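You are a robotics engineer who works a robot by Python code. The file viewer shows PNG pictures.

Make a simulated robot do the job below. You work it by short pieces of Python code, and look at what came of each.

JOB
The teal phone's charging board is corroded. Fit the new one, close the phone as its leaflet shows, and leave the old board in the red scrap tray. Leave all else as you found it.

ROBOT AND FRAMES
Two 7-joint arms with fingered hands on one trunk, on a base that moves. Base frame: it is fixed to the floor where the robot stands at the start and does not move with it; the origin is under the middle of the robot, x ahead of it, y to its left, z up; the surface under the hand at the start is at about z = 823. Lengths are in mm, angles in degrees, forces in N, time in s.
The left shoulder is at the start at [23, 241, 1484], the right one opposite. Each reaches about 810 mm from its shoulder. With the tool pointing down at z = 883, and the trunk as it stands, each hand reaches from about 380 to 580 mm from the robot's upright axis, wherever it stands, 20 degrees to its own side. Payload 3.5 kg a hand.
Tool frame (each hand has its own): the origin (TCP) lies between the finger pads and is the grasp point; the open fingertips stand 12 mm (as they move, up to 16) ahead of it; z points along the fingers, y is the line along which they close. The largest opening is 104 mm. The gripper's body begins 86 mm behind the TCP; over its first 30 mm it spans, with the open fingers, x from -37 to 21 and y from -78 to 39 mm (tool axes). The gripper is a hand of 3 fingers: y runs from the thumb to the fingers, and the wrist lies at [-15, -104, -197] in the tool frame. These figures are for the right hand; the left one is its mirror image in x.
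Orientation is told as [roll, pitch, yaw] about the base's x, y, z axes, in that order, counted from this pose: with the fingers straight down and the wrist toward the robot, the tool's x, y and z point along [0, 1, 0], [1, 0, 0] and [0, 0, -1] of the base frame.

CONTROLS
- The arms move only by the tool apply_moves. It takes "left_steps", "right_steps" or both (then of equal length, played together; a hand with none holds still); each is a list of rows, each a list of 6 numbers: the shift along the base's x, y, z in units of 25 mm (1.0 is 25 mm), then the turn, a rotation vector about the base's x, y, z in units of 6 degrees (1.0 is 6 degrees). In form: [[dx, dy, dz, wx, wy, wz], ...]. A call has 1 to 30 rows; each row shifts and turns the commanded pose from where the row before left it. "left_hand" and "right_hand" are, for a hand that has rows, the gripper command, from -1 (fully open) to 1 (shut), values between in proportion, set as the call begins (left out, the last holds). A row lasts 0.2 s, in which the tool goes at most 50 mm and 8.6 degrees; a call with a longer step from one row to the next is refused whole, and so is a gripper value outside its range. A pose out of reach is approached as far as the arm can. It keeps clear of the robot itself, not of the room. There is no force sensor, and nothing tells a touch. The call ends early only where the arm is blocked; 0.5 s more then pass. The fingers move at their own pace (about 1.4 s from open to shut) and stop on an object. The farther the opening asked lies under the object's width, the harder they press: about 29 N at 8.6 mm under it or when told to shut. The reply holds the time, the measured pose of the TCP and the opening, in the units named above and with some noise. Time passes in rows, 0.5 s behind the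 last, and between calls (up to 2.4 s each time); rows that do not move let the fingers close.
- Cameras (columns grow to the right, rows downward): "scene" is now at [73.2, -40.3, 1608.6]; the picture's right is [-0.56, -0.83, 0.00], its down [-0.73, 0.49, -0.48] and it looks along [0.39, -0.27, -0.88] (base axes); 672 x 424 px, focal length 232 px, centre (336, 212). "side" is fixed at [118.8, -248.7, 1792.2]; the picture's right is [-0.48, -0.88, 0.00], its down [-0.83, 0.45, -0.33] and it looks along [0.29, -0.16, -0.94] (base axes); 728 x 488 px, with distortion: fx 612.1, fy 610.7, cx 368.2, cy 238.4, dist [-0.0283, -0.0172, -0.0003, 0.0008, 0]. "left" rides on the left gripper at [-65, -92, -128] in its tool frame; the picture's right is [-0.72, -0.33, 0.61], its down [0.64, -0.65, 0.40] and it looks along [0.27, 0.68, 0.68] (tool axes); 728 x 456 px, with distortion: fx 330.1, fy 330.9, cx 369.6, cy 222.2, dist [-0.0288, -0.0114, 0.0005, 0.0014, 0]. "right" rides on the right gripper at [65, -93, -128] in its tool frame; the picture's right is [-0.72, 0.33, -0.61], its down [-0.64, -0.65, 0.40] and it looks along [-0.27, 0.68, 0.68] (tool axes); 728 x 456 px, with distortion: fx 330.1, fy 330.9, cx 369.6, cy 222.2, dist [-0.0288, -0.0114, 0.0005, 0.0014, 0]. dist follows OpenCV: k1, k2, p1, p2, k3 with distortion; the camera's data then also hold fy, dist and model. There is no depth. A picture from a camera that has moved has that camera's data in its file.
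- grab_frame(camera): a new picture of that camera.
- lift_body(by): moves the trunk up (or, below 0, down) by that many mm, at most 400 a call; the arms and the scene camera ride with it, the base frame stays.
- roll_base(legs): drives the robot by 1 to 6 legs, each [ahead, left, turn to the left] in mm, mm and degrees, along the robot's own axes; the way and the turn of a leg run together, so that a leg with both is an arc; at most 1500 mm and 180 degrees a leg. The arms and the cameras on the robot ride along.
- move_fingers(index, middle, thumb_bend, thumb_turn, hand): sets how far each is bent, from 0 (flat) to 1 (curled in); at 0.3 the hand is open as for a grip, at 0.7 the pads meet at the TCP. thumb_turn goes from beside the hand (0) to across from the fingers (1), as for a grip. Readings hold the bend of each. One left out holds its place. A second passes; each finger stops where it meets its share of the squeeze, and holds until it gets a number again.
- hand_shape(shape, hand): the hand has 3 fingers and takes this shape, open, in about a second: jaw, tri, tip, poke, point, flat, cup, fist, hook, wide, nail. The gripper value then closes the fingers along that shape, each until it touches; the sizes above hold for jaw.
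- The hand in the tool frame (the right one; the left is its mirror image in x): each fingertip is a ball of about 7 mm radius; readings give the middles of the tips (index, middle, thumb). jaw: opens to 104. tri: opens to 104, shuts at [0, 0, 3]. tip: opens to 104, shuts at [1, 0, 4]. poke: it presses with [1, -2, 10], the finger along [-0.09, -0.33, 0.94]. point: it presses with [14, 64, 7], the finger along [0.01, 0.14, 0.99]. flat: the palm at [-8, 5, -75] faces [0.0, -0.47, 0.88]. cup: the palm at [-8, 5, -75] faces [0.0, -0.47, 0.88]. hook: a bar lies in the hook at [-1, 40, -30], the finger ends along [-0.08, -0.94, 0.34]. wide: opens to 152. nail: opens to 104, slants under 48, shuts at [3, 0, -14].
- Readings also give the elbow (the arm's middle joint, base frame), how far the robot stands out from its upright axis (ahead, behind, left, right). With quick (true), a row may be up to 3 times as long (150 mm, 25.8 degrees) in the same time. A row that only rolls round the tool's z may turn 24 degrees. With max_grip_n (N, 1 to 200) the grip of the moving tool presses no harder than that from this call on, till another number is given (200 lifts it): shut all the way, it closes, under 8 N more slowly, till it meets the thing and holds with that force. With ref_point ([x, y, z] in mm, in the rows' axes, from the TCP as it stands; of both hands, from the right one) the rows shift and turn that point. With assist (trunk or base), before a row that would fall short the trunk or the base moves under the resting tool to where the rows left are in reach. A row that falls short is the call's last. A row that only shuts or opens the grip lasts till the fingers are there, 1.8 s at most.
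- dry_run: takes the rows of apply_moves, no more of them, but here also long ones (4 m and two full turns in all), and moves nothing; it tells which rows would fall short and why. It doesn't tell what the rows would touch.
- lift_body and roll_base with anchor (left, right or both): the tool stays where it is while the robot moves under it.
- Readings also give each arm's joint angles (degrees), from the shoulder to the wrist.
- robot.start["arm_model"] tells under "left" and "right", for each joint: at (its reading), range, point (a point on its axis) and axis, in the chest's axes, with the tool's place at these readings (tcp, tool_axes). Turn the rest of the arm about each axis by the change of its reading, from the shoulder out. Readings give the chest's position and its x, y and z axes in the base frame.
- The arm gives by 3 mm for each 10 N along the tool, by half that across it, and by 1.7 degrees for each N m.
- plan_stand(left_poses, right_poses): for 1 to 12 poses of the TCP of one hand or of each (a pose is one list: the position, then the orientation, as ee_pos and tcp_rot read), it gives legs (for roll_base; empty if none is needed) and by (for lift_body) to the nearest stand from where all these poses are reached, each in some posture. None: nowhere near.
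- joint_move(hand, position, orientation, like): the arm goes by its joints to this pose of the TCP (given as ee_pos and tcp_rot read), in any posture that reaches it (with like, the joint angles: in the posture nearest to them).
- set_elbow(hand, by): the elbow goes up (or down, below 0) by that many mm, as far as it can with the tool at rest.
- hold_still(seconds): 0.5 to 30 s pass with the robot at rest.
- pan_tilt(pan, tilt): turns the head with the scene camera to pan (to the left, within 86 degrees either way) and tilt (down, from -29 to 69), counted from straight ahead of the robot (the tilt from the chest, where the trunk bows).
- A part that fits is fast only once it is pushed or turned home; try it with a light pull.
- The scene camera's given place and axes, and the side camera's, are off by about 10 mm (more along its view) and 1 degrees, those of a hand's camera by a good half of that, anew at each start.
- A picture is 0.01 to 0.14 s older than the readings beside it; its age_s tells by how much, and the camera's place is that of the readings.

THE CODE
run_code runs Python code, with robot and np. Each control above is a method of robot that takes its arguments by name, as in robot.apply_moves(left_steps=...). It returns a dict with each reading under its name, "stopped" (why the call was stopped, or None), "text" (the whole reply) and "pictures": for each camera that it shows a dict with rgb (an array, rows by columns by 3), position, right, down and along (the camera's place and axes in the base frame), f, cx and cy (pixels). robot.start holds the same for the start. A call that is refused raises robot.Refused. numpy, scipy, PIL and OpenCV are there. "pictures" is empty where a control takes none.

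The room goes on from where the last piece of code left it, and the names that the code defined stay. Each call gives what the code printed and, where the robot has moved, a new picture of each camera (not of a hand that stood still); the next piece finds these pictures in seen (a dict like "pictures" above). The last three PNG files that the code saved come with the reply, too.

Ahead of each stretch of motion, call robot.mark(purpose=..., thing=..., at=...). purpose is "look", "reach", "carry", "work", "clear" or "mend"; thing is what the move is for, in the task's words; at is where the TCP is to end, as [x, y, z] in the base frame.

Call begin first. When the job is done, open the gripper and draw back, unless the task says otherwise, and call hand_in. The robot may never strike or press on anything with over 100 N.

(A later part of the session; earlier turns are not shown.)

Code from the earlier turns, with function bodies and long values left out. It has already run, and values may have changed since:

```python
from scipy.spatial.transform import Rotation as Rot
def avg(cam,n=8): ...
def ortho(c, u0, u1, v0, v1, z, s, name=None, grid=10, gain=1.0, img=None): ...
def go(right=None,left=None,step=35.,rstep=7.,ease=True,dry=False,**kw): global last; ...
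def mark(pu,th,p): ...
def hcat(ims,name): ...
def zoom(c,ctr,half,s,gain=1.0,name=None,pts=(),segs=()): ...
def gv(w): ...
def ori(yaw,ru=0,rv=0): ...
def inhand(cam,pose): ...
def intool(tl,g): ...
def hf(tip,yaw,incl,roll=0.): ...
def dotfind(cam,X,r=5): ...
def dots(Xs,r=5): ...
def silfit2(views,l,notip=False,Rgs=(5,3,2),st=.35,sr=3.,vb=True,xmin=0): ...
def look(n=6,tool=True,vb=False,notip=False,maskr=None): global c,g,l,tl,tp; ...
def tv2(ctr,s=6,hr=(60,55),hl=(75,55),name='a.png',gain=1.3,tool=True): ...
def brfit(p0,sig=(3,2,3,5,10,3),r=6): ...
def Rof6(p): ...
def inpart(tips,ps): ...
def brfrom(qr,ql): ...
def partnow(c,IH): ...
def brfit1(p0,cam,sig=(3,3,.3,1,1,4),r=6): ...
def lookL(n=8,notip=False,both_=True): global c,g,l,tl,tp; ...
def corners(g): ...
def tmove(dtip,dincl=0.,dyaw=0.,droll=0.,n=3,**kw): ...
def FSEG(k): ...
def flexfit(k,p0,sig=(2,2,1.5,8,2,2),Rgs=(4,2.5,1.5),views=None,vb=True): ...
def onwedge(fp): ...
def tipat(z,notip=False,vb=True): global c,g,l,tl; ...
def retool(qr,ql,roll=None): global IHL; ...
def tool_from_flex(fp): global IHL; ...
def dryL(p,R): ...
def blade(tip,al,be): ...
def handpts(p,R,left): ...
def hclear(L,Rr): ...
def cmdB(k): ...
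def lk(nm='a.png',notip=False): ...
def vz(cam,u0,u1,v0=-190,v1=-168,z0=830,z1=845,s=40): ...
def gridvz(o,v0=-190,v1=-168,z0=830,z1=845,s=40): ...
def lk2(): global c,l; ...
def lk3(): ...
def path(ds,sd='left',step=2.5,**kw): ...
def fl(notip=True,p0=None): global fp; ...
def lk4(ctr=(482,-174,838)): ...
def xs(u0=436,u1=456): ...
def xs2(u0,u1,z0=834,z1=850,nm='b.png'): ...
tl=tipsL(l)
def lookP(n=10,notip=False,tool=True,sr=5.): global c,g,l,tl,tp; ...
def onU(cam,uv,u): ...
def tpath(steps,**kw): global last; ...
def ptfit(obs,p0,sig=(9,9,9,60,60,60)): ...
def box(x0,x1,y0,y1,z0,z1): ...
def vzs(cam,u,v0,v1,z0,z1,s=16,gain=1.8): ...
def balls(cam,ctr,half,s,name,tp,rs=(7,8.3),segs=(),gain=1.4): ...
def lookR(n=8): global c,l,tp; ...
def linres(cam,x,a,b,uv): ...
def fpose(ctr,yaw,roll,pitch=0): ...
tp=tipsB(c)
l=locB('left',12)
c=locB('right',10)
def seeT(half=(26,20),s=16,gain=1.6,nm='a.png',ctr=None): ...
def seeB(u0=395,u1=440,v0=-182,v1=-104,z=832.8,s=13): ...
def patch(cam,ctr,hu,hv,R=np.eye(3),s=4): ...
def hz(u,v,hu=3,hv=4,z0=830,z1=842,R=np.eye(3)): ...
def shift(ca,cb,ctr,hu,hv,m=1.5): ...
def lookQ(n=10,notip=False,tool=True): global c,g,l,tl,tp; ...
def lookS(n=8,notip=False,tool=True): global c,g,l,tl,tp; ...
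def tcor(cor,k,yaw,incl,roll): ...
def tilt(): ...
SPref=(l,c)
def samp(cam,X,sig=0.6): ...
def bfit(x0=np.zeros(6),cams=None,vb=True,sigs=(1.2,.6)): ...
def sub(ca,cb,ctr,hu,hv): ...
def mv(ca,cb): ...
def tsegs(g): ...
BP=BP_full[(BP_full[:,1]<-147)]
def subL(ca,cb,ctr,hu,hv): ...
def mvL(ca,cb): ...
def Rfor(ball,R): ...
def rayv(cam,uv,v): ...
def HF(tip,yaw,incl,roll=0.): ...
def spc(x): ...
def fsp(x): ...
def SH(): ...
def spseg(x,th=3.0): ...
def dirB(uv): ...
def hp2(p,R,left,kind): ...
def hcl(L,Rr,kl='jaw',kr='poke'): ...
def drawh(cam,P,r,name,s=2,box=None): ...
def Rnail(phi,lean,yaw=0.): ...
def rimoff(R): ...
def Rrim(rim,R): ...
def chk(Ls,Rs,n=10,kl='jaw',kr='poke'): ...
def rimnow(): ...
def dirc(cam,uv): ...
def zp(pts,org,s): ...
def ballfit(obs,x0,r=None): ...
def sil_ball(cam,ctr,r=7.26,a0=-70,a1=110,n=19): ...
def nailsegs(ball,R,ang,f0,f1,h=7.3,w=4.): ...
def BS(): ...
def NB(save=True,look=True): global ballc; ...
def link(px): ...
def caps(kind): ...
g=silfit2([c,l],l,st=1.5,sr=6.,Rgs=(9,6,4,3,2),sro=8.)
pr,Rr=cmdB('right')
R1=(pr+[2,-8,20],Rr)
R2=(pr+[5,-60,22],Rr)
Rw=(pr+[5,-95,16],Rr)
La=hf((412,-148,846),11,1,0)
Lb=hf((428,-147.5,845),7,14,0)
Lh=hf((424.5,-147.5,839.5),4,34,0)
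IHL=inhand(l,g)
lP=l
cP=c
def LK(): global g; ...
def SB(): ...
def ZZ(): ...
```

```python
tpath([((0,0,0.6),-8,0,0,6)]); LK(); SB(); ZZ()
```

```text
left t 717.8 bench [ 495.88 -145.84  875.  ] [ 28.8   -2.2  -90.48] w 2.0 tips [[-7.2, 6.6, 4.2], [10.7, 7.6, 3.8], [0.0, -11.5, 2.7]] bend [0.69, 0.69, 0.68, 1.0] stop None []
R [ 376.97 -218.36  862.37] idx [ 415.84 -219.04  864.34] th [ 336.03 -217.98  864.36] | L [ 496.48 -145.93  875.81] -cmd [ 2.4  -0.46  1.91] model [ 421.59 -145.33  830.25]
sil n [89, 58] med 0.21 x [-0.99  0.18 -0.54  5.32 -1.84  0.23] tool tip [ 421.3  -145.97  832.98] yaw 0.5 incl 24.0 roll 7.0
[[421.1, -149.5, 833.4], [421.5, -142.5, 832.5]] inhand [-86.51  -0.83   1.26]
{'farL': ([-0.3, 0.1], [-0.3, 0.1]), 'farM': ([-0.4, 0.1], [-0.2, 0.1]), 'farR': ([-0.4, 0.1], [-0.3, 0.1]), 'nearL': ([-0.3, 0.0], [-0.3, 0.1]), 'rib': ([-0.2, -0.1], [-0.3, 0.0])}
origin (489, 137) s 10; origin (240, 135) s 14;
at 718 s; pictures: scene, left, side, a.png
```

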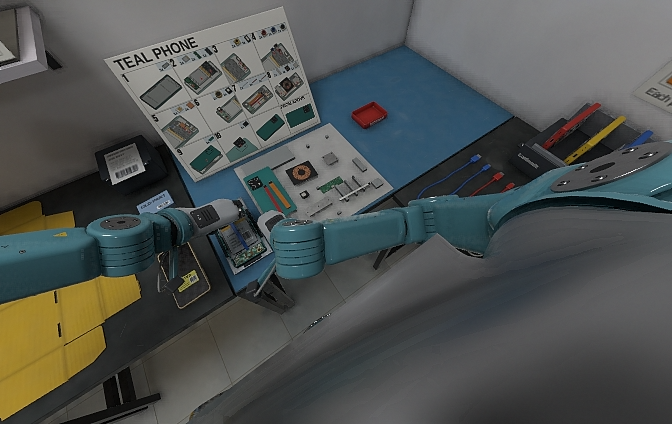

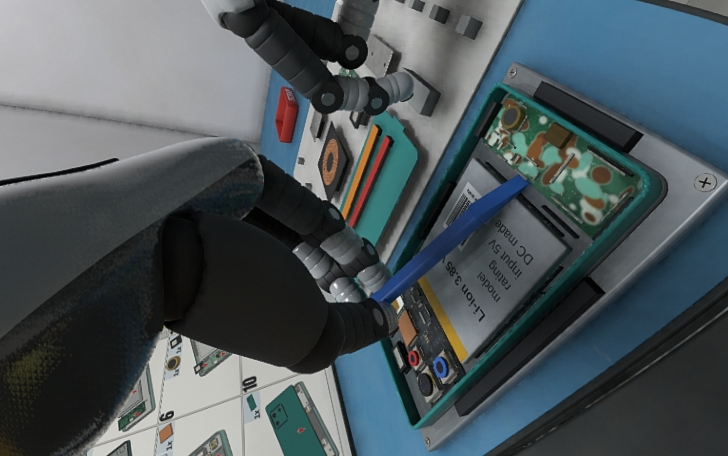

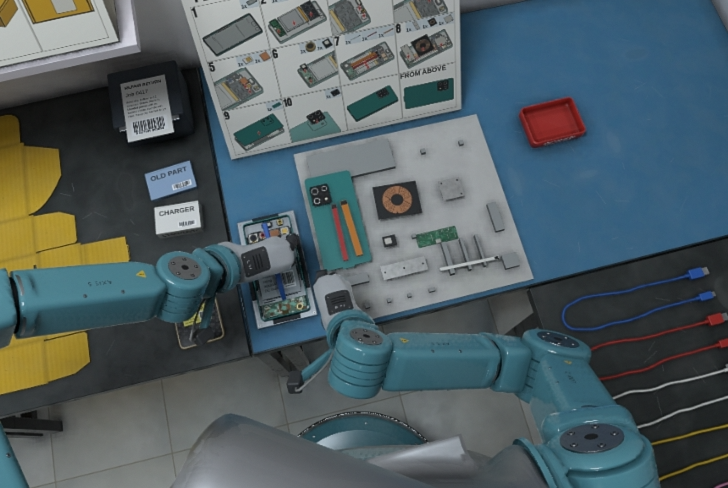

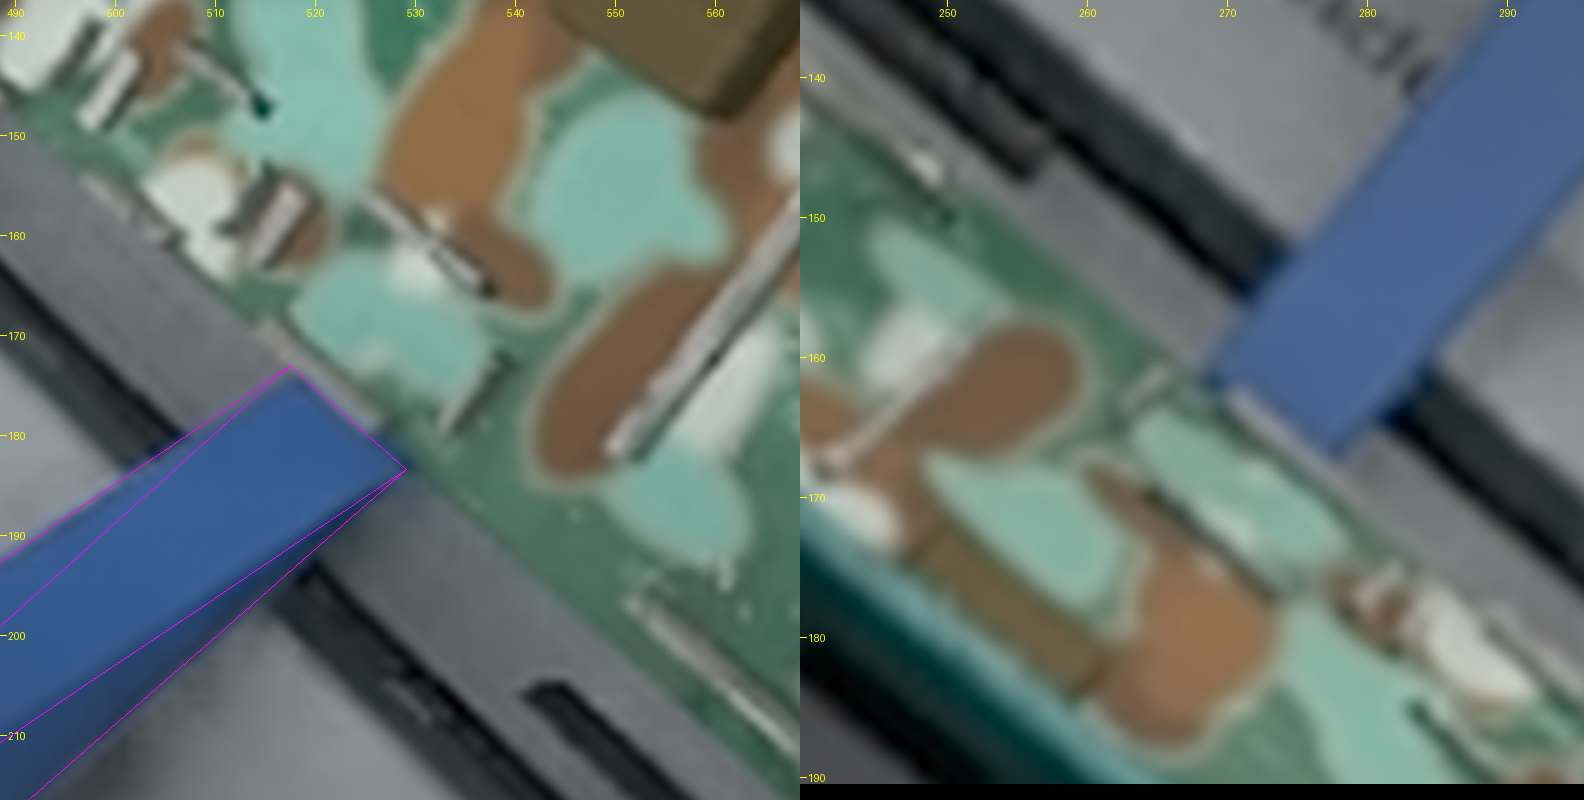

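```python
tpath([((-1.0,0,-0.4),0,0,0,1),((0,0,0.5),-4,0,0,4)]); LK(); SB(); ZZ()
```

```text
left t 719.1 bench [ 499.79 -145.74  869.1 ] [ 25.    -2.4  -89.98] w 2.0 tips [[-7.2, 6.6, 4.2], [10.7, 7.6, 3.8], [0.0, -11.5, 2.7]] bend [0.7, 0.69, 0.68, 1.0] stop None []
R [ 377.   -218.42  862.31] idx [ 415.87 -219.09  864.28] th [ 336.06 -218.04  864.31] | L [ 499.52 -146.3   869.74] -cmd [ 3.48 -0.88  1.1 ] model [ 421.77 -146.26  829.25]
sil n [94, 59] med 0.24 x [-1.01  0.05 -0.33  4.85 -2.57 -0.16] tool tip [ 421.18 -145.97  833.24] yaw 0.4 incl 19.5 roll 6.9
[[421.1, -149.5, 833.7], [421.3, -142.5, 832.8]] inhand [-86.42  -1.69  -0.11]
{'farL': ([-0.3, 0.1], [-0.2, 0.1]), 'farM': ([-0.3, 0.1], [-0.2, 0.1]), 'farR': ([-0.3, 0.1], [-0.3, 0.1]), 'nearL': ([-0.2, 0.0], [-0.4, 0.1]), 'rib': ([-0.2, -0.1], [-0.3, 0.0])}
origin (490, 137) s 10; origin (240, 135) s 14;
at 719 s; pictures: scene, left, side, a.png
```

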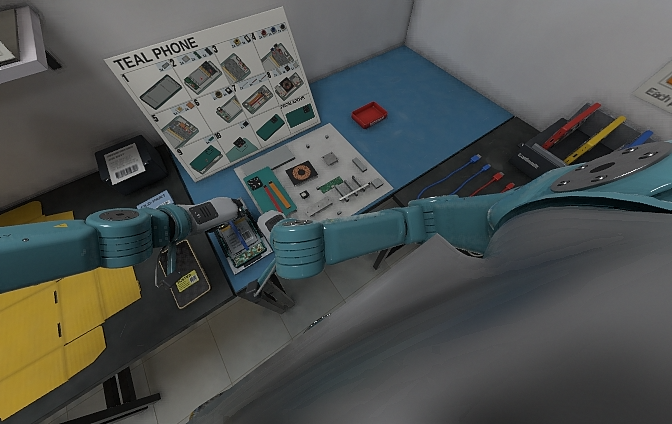

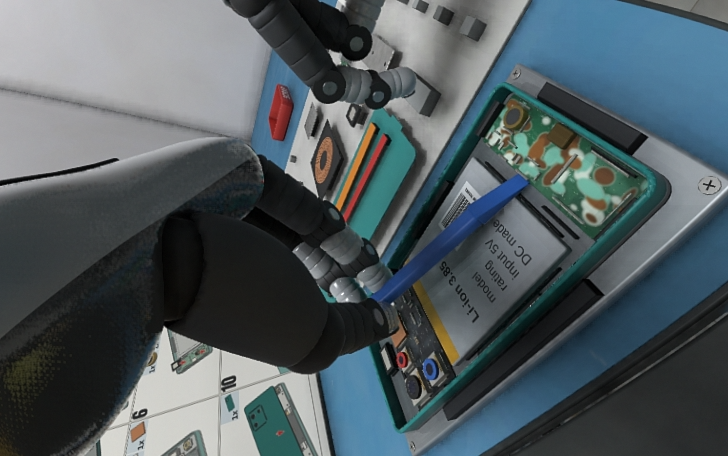

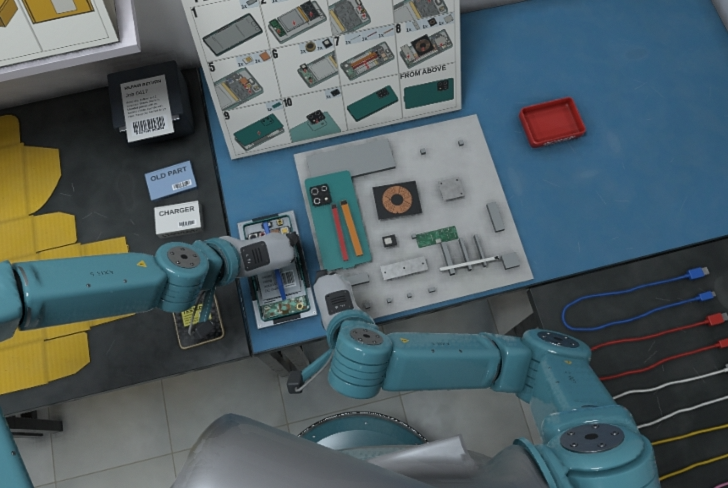

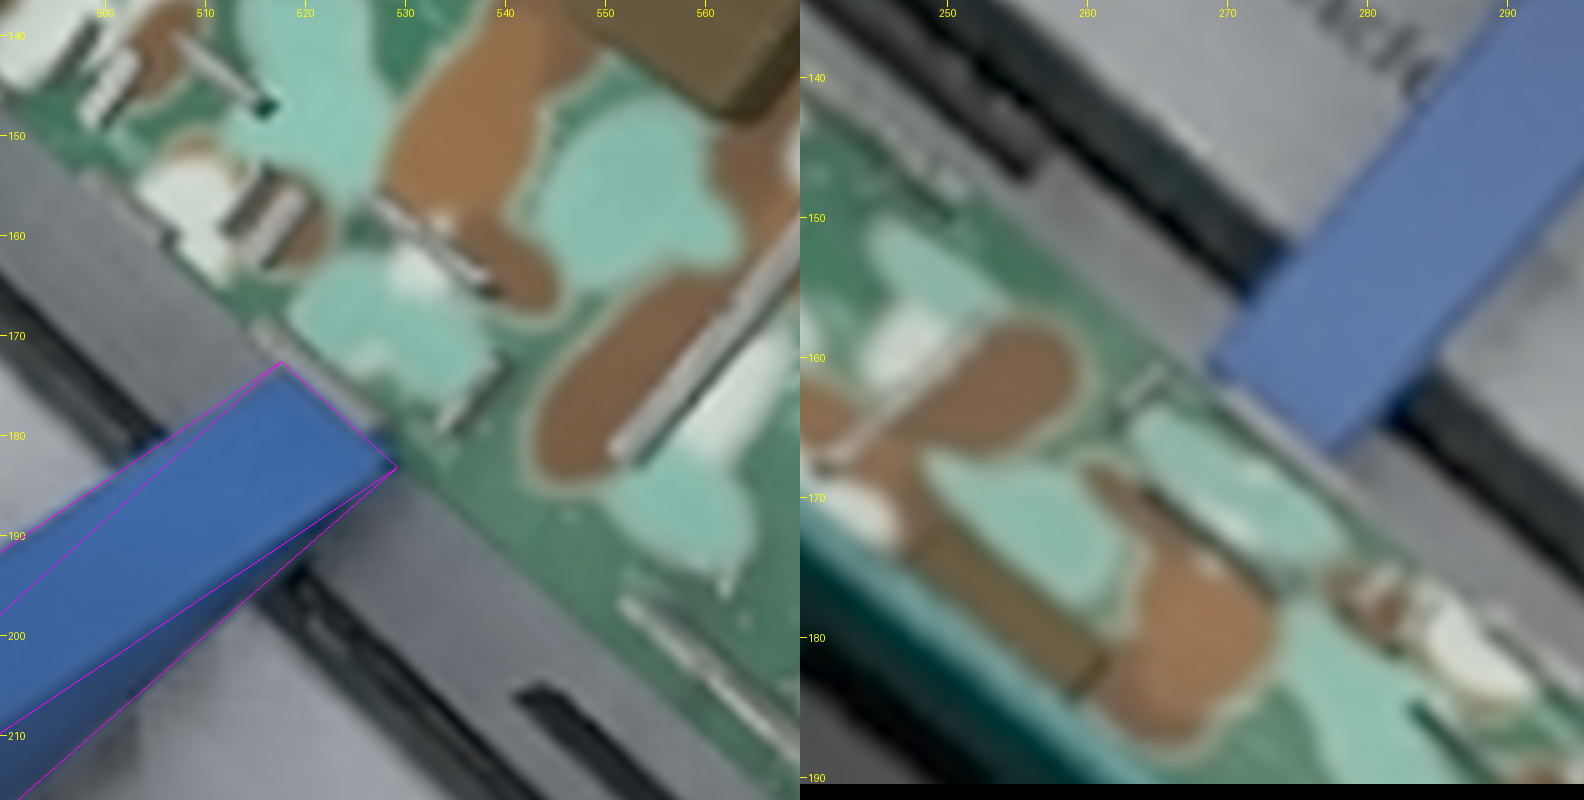

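```python
print(BP.min(0),BP.max(0),len(BP))
bx=bfit([-2.6,0,0,0,0,0]); 
bx2=bfit([-2.6,0,0,0,0,0],cams=[(SPref[0],lP),(SPref[1],cP)])
ortho(l,390,432,-185,-100,832.7,16,name='a.png',gain=1.3,grid=5); zoom(l,(400,-121,833),(36,36),16,gain=1.5,name='b.png');
```

```text
[ 400.  -163.   832.7] [ 422.4 -147.4  832.7] 1032
board d [-2.12 -0.25  0.27] yaw,roll,pitch [-0.1 -0.  -0.1] rms 0.61
corners NL,FL,FR,NR [[397.4, -108.5, 832.9], [421.4, -108.6, 833.0], [421.3, -178.6, 833.0], [397.3, -178.5, 833.0]] far edge mid [[ 421.3 -137.6  833. ]]
board d [-1.94 -0.15  0.4 ] yaw,roll,pitch [-0.  -0.1 -0.1] rms 0.59
corners NL,FL,FR,NR [[397.5, -108.4, 833.0], [421.5, -108.5, 833.1], [421.5, -178.5, 833.2], [397.5, -178.4, 833.1]] far edge mid [[ 421.5 -137.5  833.1]]
origin (576, 131) s 16;
at 719 s; pictures: a.png, b.png
```

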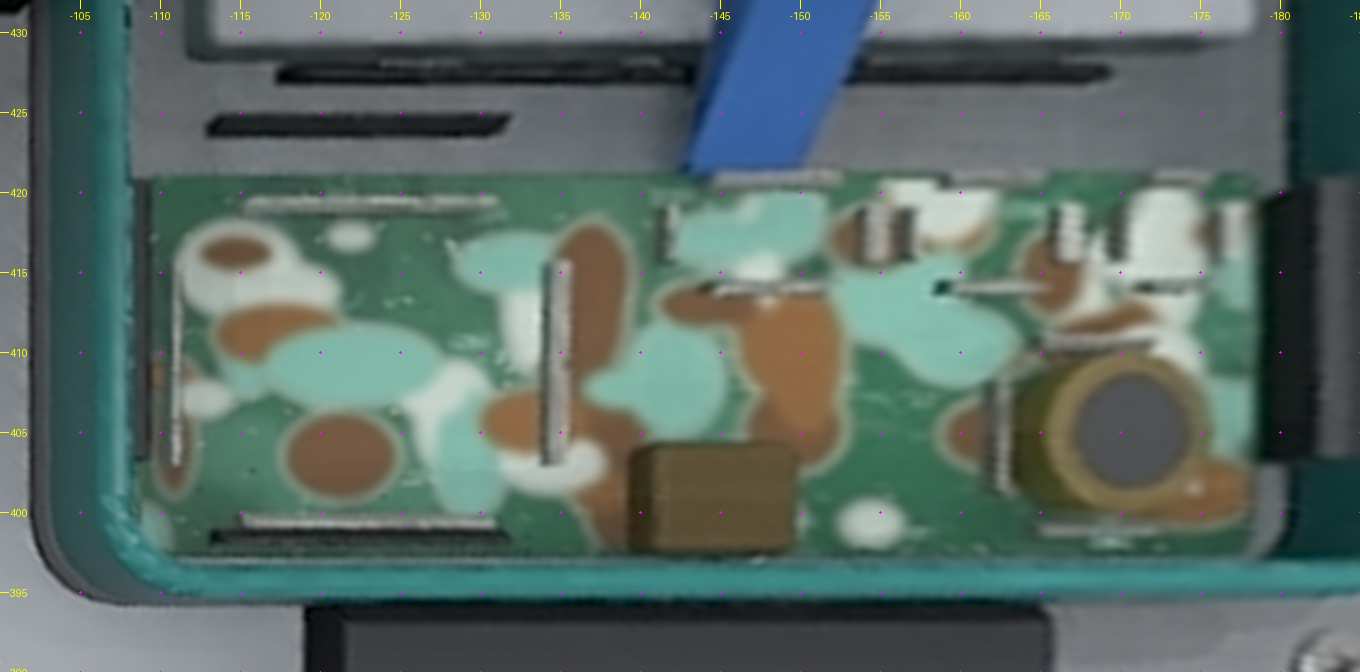

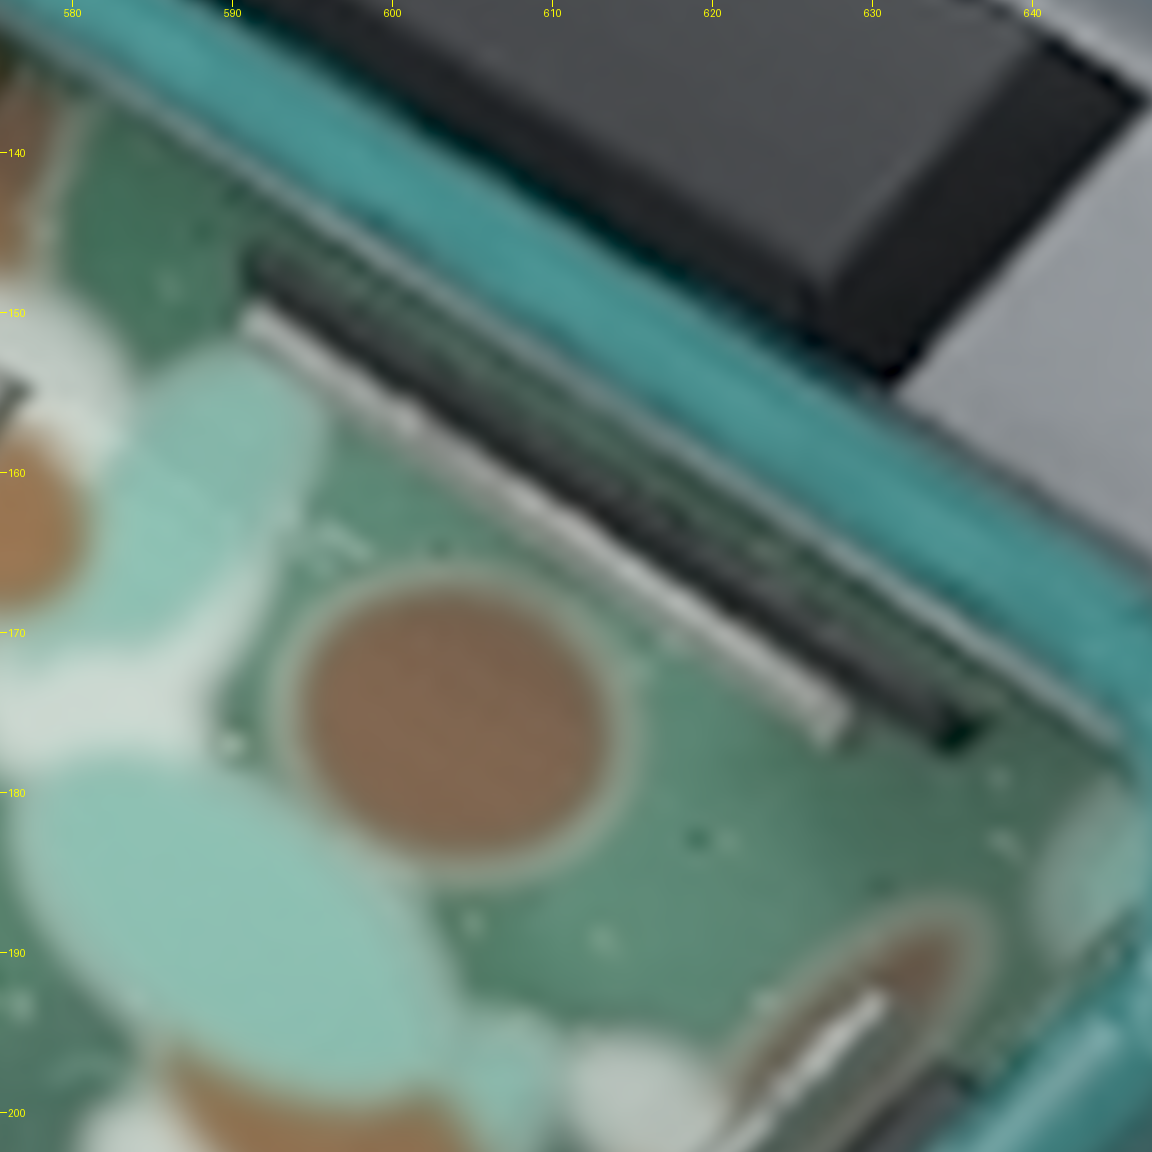

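```python
pl,Rl=cmdB('left'); pr,Rr=cmdB('right')
IHL=(np.array([-87.4,0.5,3.2]),IHL[1])
La=(pl+[7,0,5],Rl); Lb=hf((424,-148,846),6,8,0); L2=hf((404,-149,845.5),11,0,-3); L3=(L2[0]+[0,0,-7.5],L2[1])
RV=ori(0,0,-1); BK=np.array([0.4,38.3,-2.4]); Rh=(np.array([420.8,-121.8,845.0])-RV@BK-[0.6,1.6,-0.5],RV)
R1=(pr+[0,10,4],Rr); R2=(pr+[2,45,5],Rr); R3=(Rh[0]+[0,-3,16],RV)
chk([cmdB('left'),La,Lb,L2,L3],[cmdB('right'),R1,R2,R3,Rh],3,'jaw','n65'); print(L2[0],Rh[0])
mark('work','teal phone',L3[0])
go(left=[La,Lb,L2],right=[R1,R2,R3],step=22,rstep=5,right_hand=gv(62.5)); lookS(tool=False); print(tl.round(1),tp.round(1))
```

```text
[(32, 856, 855), (31, 858, 857), (30, 860, 860), (30, 860, 860), (31, 861, 856), (38, 861, 853), (38, 861, 853), (36, 856, 847), (25, 852, 841), (25, 852, 841), (24, 844, 837), (24, 836, 833)]
[ 489.5  -132.24  853.17] [ 381.95 -123.8   842.43]
right t 721.0 bench [ 381.95 -124.57  856.3 ] [ 0.2  -1.   -0.18] w 62.1 tips [[0.7, 38.4, -4.5], [-8.5, -4.0, -46.8], [0.7, -39.0, -3.2]] bend [0.49, 0.93, 0.38, 1.0] stop None []
left t 721.0 bench [ 492.1  -131.95  853.  ] [  3.3    3.4  -79.08] w 2.0 tips [[-7.2, 6.6, 4.2], [10.8, 6.9, 3.7], [-0.5, -10.4, 2.2]] bend [0.69, 0.7, 0.67, 1.0] stop None []
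R [ 382.85 -125.86  856.62] idx [ 421.17 -125.39  861.76] th [ 343.81 -124.92  859.17] | L [ 492.8  -131.92  853.56] -cmd [3.3  0.32 0.39] model [ 407.3  -148.33  845.18]
[[ 487.2 -139.4  848.6]
 [ 504.9 -136.4  850.1]
 [ 490.5 -121.7  851.9]] [[ 421.2 -125.4  861.8]
 [ 378.  -134.3  903.3]
 [ 343.8 -124.9  859.2]]
at 721 s; pictures: scene, right, left, side
```

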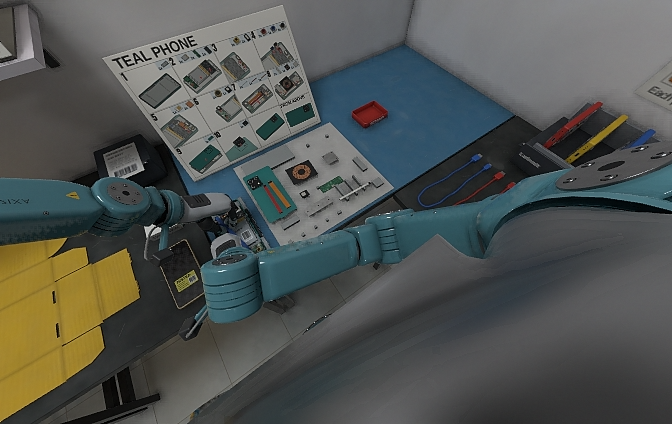

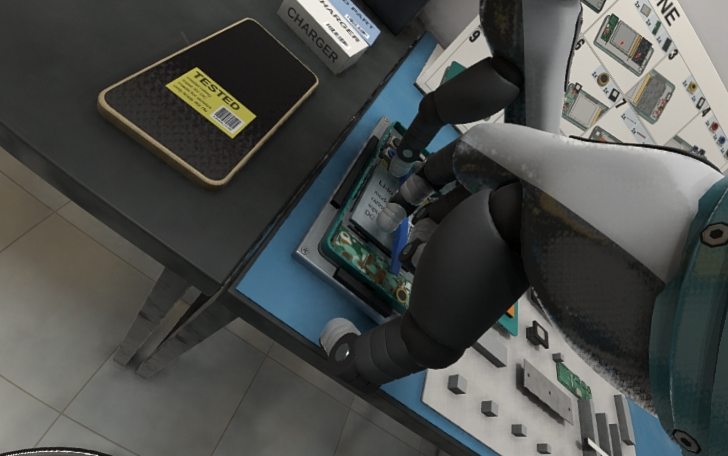

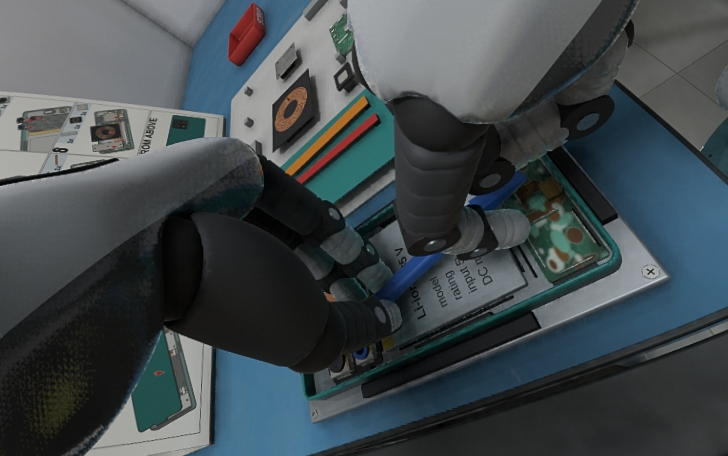

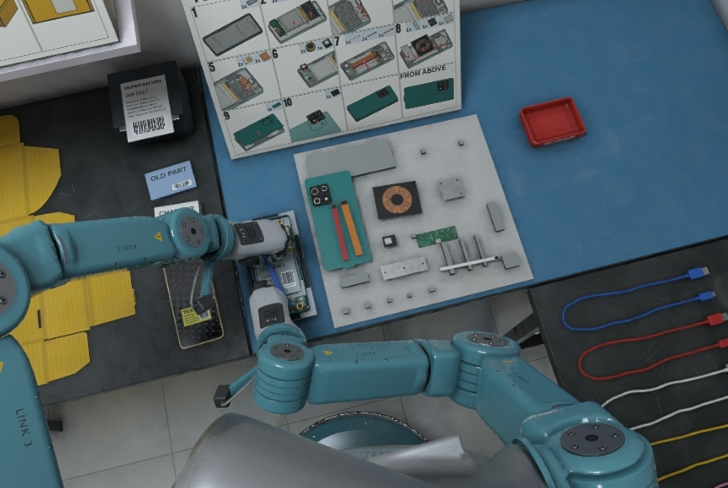

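```python
pl,Rl=cmdB('left'); pr,Rr=cmdB('right'); Rl2=Rot.from_rotvec(np.radians([-6,0,0])).as_matrix()@Rl
go(left=[(pl+[-3,0,-2],Rl2),(pl+[-3,0,-8.5],Rl2)],right=[(pr+[-0.3,2.5,-8],Rr),(pr+[-0.3,3,-16.5],Rr)],step=4,rstep=3); NB(); print(tl.round(1)); BK=c['Rt'].T@(ballc-c['tcp']); print(BK)
```

```text
right t 722.5 bench [ 382.22 -122.84  840.4 ] [ 0.2  -1.   -0.08] w 62.1 tips [[0.7, 38.4, -4.5], [-8.5, -4.0, -46.8], [0.7, -39.0, -3.2]] bend [0.49, 0.93, 0.38, 1.0] stop None []
left t 722.5 bench [ 488.23 -132.56  848.2 ] [  2.    -2.5  -78.98] w 1.9 tips [[-7.2, 6.6, 4.2], [10.8, 6.9, 3.7], [-0.5, -10.4, 2.2]] bend [0.69, 0.7, 0.68, 1.0] stop None []
R [ 382.39 -123.34  841.17] idx [ 420.72 -122.8   846.27] th [ 343.35 -122.47  843.76] | L [ 488.11 -132.7   849.07] -cmd [ 1.62 -0.46  4.4 ] model [ 402.57 -149.84  842.97]
ball [ 420.45 -122.62  845.07] defl [-0.2   0.48  0.9 ] med 0.06 R-cmd [ 0.75  0.46 -0.76]
origin (490, 209) s 9; origin (342, 197) s 12; [[ 482.5 -140.7  844.9]
 [ 500.2 -137.6  846. ]
 [ 485.8 -122.7  846.4]]
[ 0.88 38.11 -3.31]
at 723 s; pictures: scene, right, left, side, a.png
```

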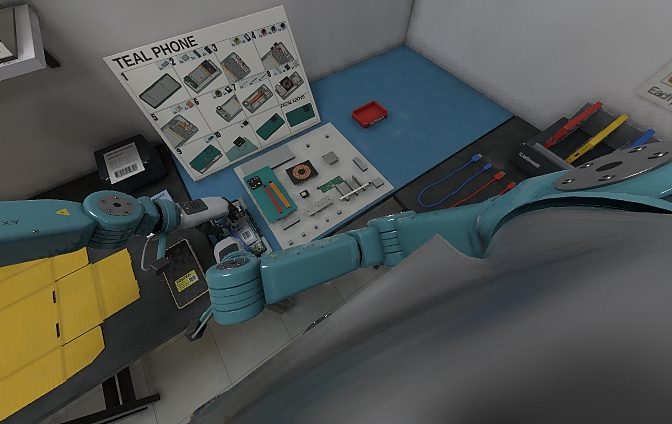

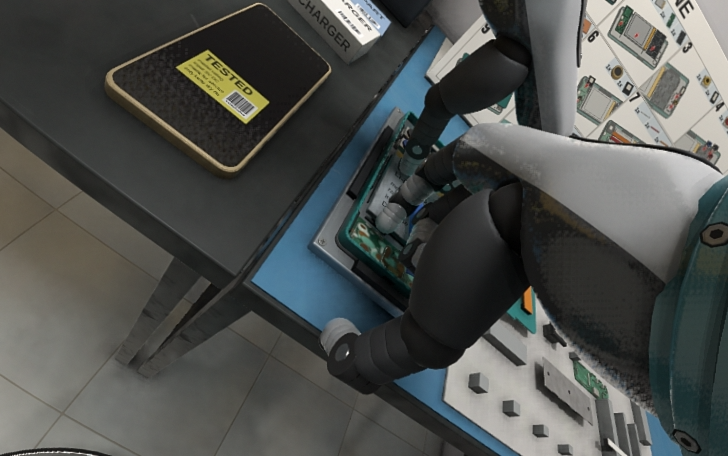

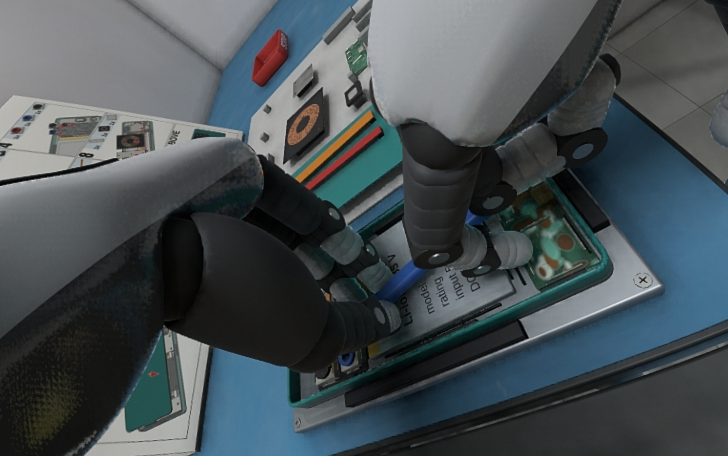

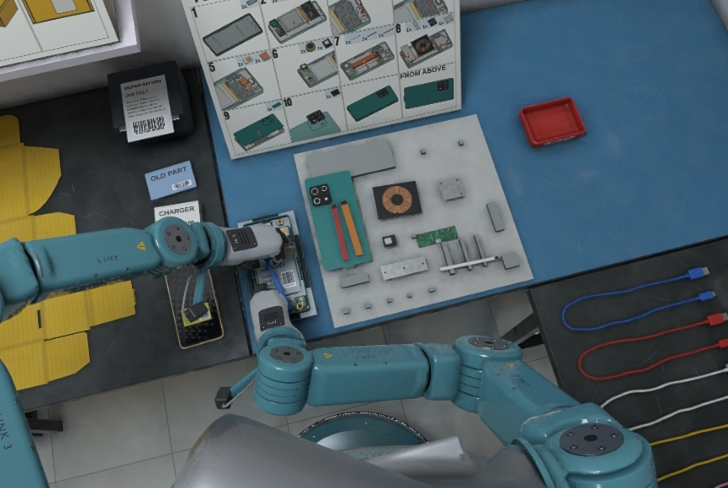

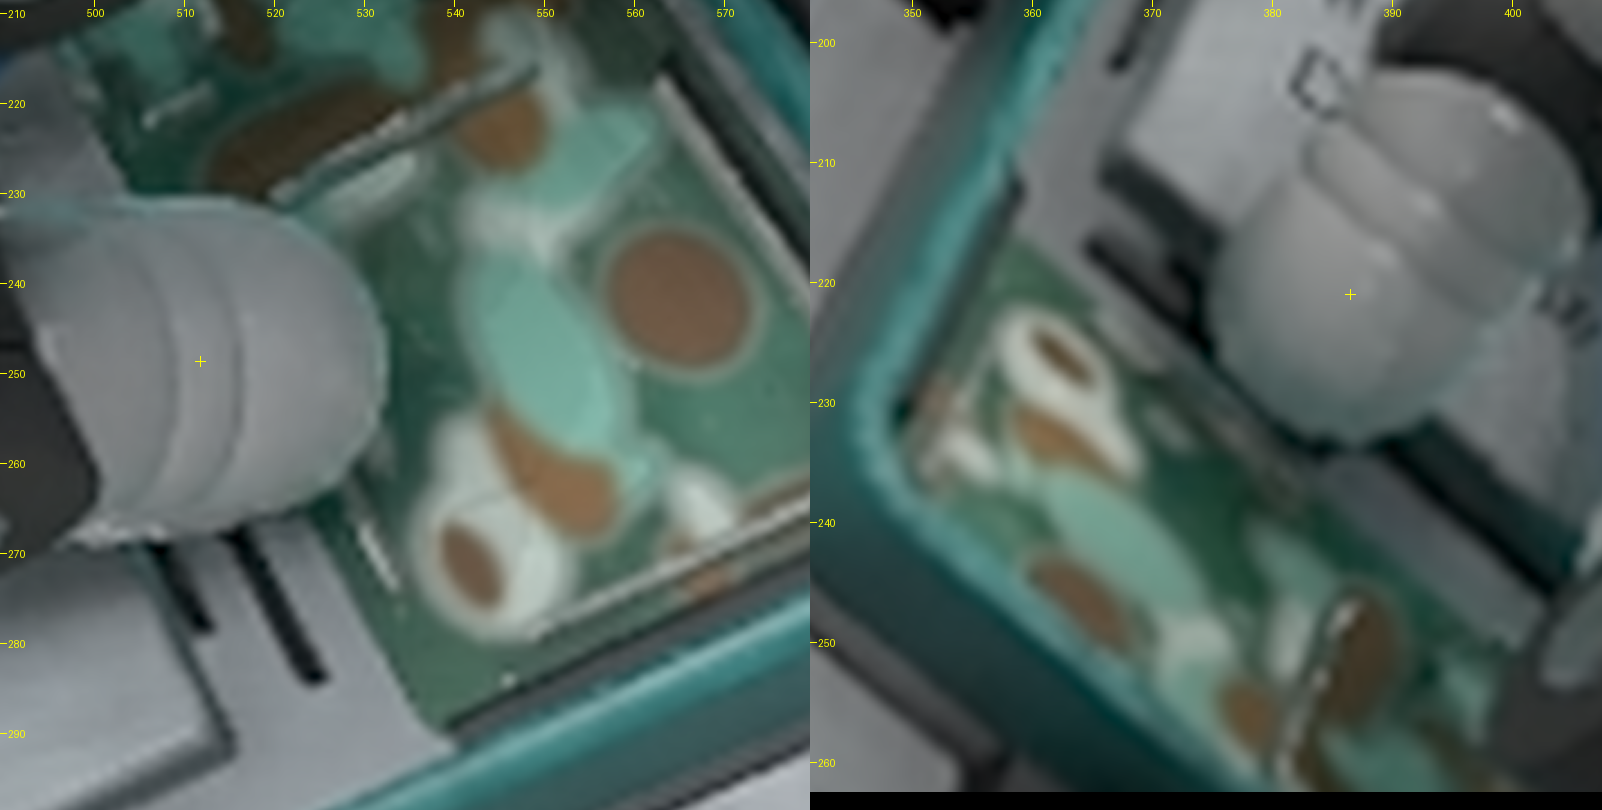

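```python
lP=l
def SB():
    print([(nm,shift(lP,l,ctr,hu,hv,3)[0].round(2).tolist()) for nm,ctr,hu,hv in(('farL',(416.5,-113,832.7),3,2.5),('nearL',(403.5,-120,832.7),3,5),('rib',(425.5,-116,833),3,3))])
path([(0.5,0.5,-5.2),(-0.6,0,-1.2),(-4.2,0,-0.2)],sd='right',step=1.5,max_grip_n=40); NB(); SB()
```

```text
right t 724.6 bench [ 380.12 -121.95  836.2 ] [ 0.3  -1.4   0.02] w 62.6 tips [[0.3, 39.7, -1.8], [-8.5, -4.0, -46.8], [0.7, -39.0, -3.2]] bend [0.47, 0.93, 0.38, 1.0] stop None []
R [ 379.63 -122.53  837.13] idx [ 419.27 -122.31  839.9 ] th [ 340.56 -121.77  839.37] | L [ 488.06 -132.89  848.99] -cmd [ 1.57 -0.65  4.32] model [ 402.5  -149.99  842.92]
ball [ 419.47 -122.46  839.85] defl [ 1.83 -0.73 -1.52] med 0.15 R-cmd [2.28 0.77 1.79]
origin (490, 209) s 9; origin (348, 193) s 12; [('farL', [0.0, 0.0]), ('nearL', [0.0, 0.0]), ('rib', [0.0, 0.0])]
at 725 s; pictures: scene, right, side, a.png
```

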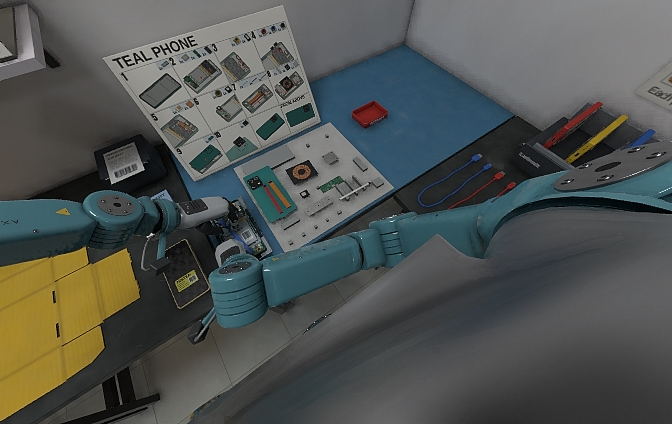

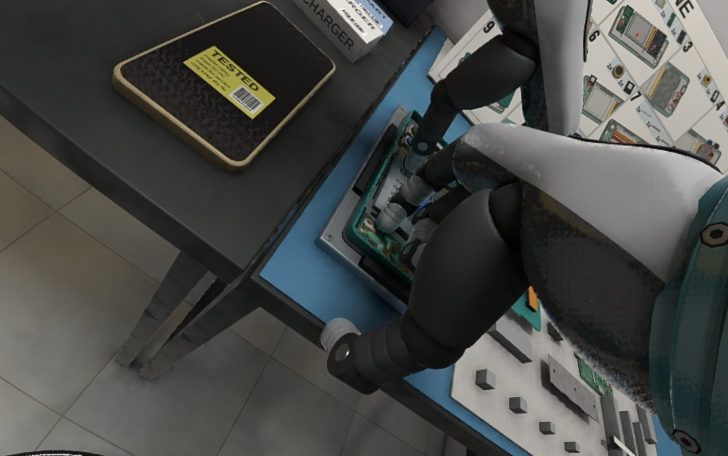

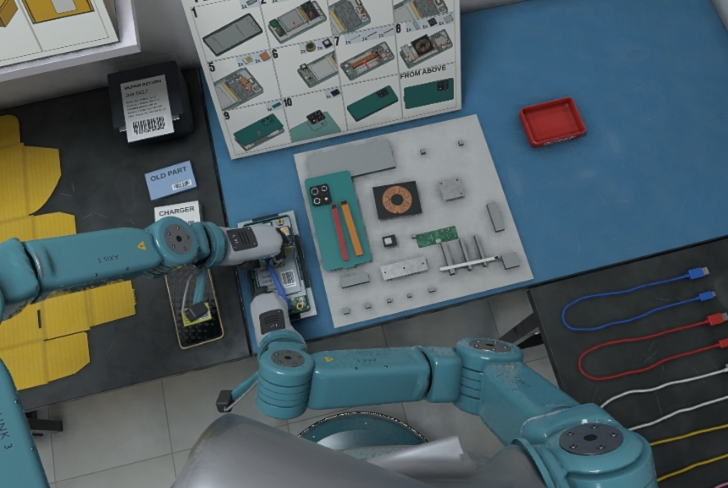

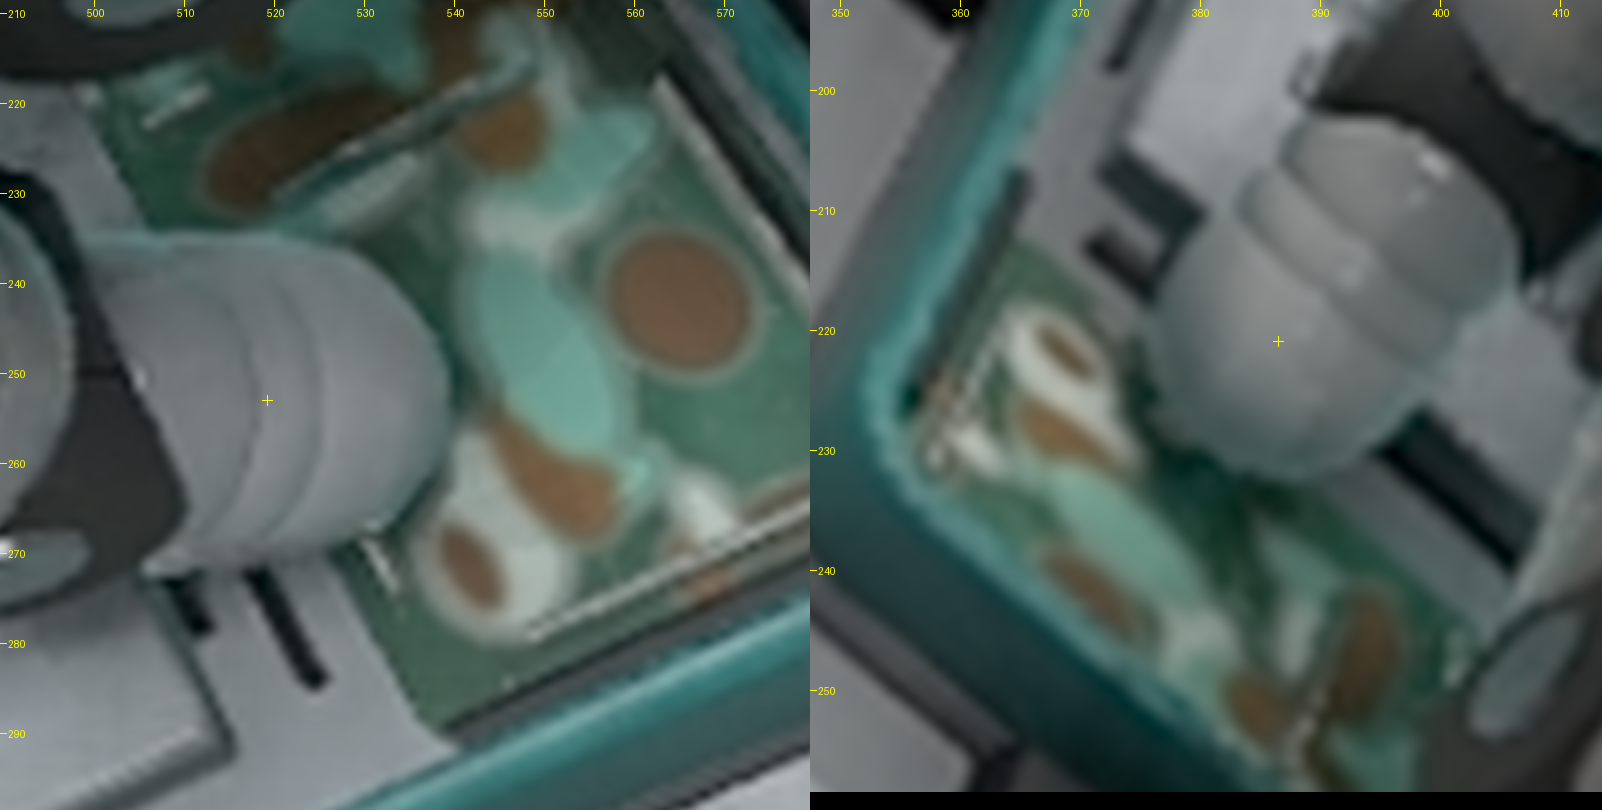

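```python
import inspect
NB(); SB()
```

```text
R [ 379.62 -122.53  837.13] idx [ 419.27 -122.31  839.9 ] th [ 340.56 -121.77  839.37] | L [ 488.06 -132.89  848.99] -cmd [ 1.57 -0.65  4.32] model [ 402.5  -149.98  842.92]
ball [ 419.46 -122.46  839.89] defl [ 1.82 -0.73 -1.48] med 0.17 R-cmd [2.28 0.77 1.8 ]
origin (490, 209) s 9; origin (348, 193) s 12; [('farL', [0.0, 0.0]), ('nearL', [0.0, 0.0]), ('rib', [0.0, 0.0])]
at 725 s; pictures: a.png
```

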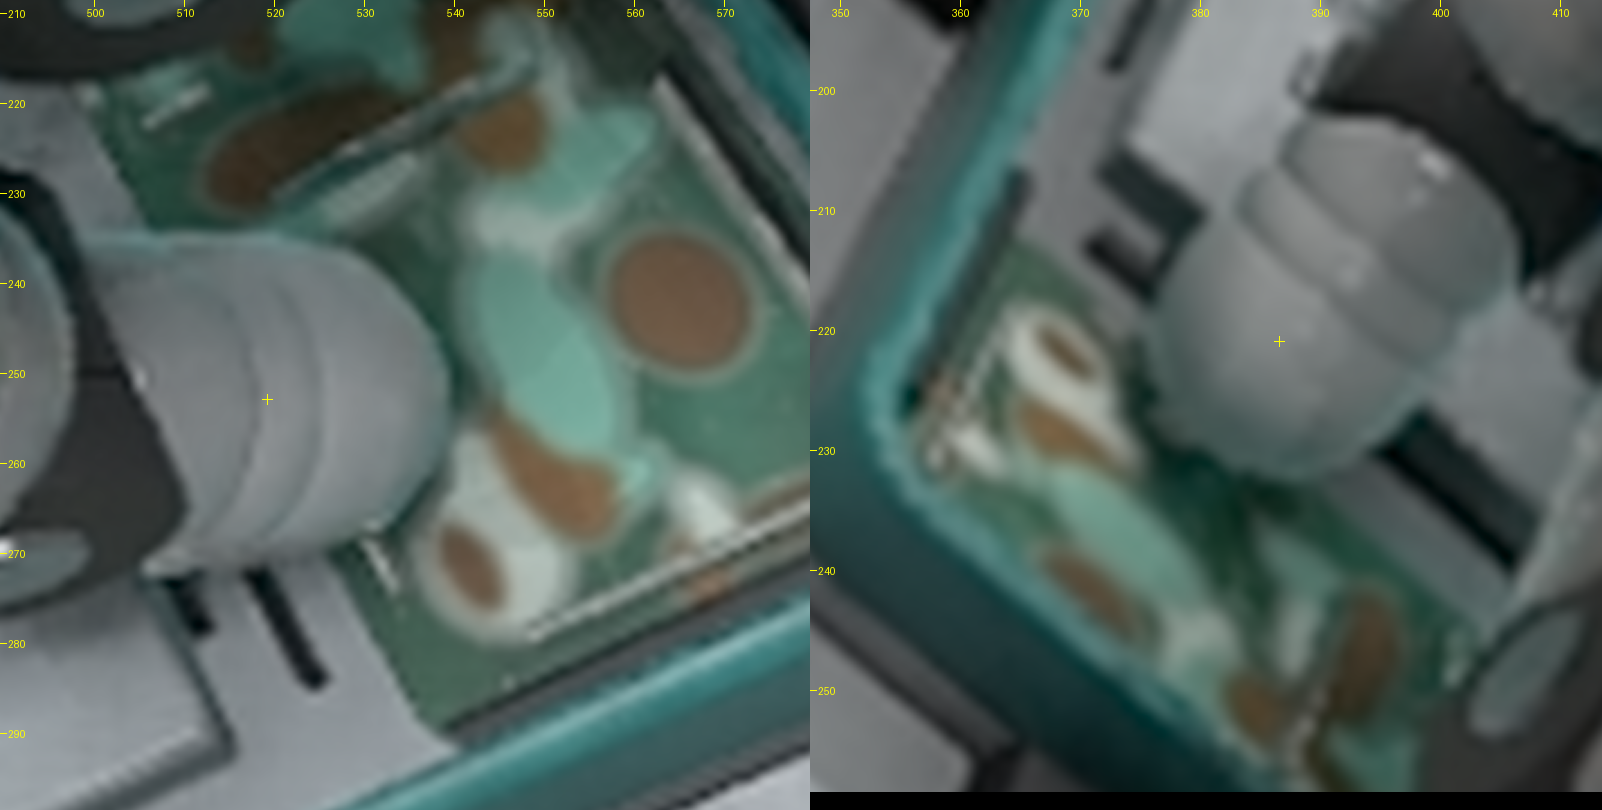

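```python
from PIL import Image
Image.fromarray(np.clip(l['rgb'],0,255).astype(np.uint8)).resize((1456,912),Image.LANCZOS).save('a.png')
Image.fromarray(np.clip(c['rgb'],0,255).astype(np.uint8)).resize((1456,912),Image.LANCZOS).save('b.png')
sdv=avg('side',8)
Image.fromarray(np.clip(sdv['rgb'],0,255).astype(np.uint8)).resize((1456,976),Image.LANCZOS).save('c.png')
import os; print([f for f in os.listdir('.') if f.endswith('.png')])
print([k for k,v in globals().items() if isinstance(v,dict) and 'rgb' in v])
```

```text
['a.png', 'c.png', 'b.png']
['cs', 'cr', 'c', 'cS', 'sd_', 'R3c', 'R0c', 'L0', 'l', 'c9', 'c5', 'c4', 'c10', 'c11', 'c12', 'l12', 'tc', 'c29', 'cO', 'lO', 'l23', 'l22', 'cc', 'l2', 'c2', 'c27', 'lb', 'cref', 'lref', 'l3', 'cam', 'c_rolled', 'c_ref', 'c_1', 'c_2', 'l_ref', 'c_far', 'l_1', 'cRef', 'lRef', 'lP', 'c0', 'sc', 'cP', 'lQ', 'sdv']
at 725 s; pictures: a.png, b.png, c.png
```

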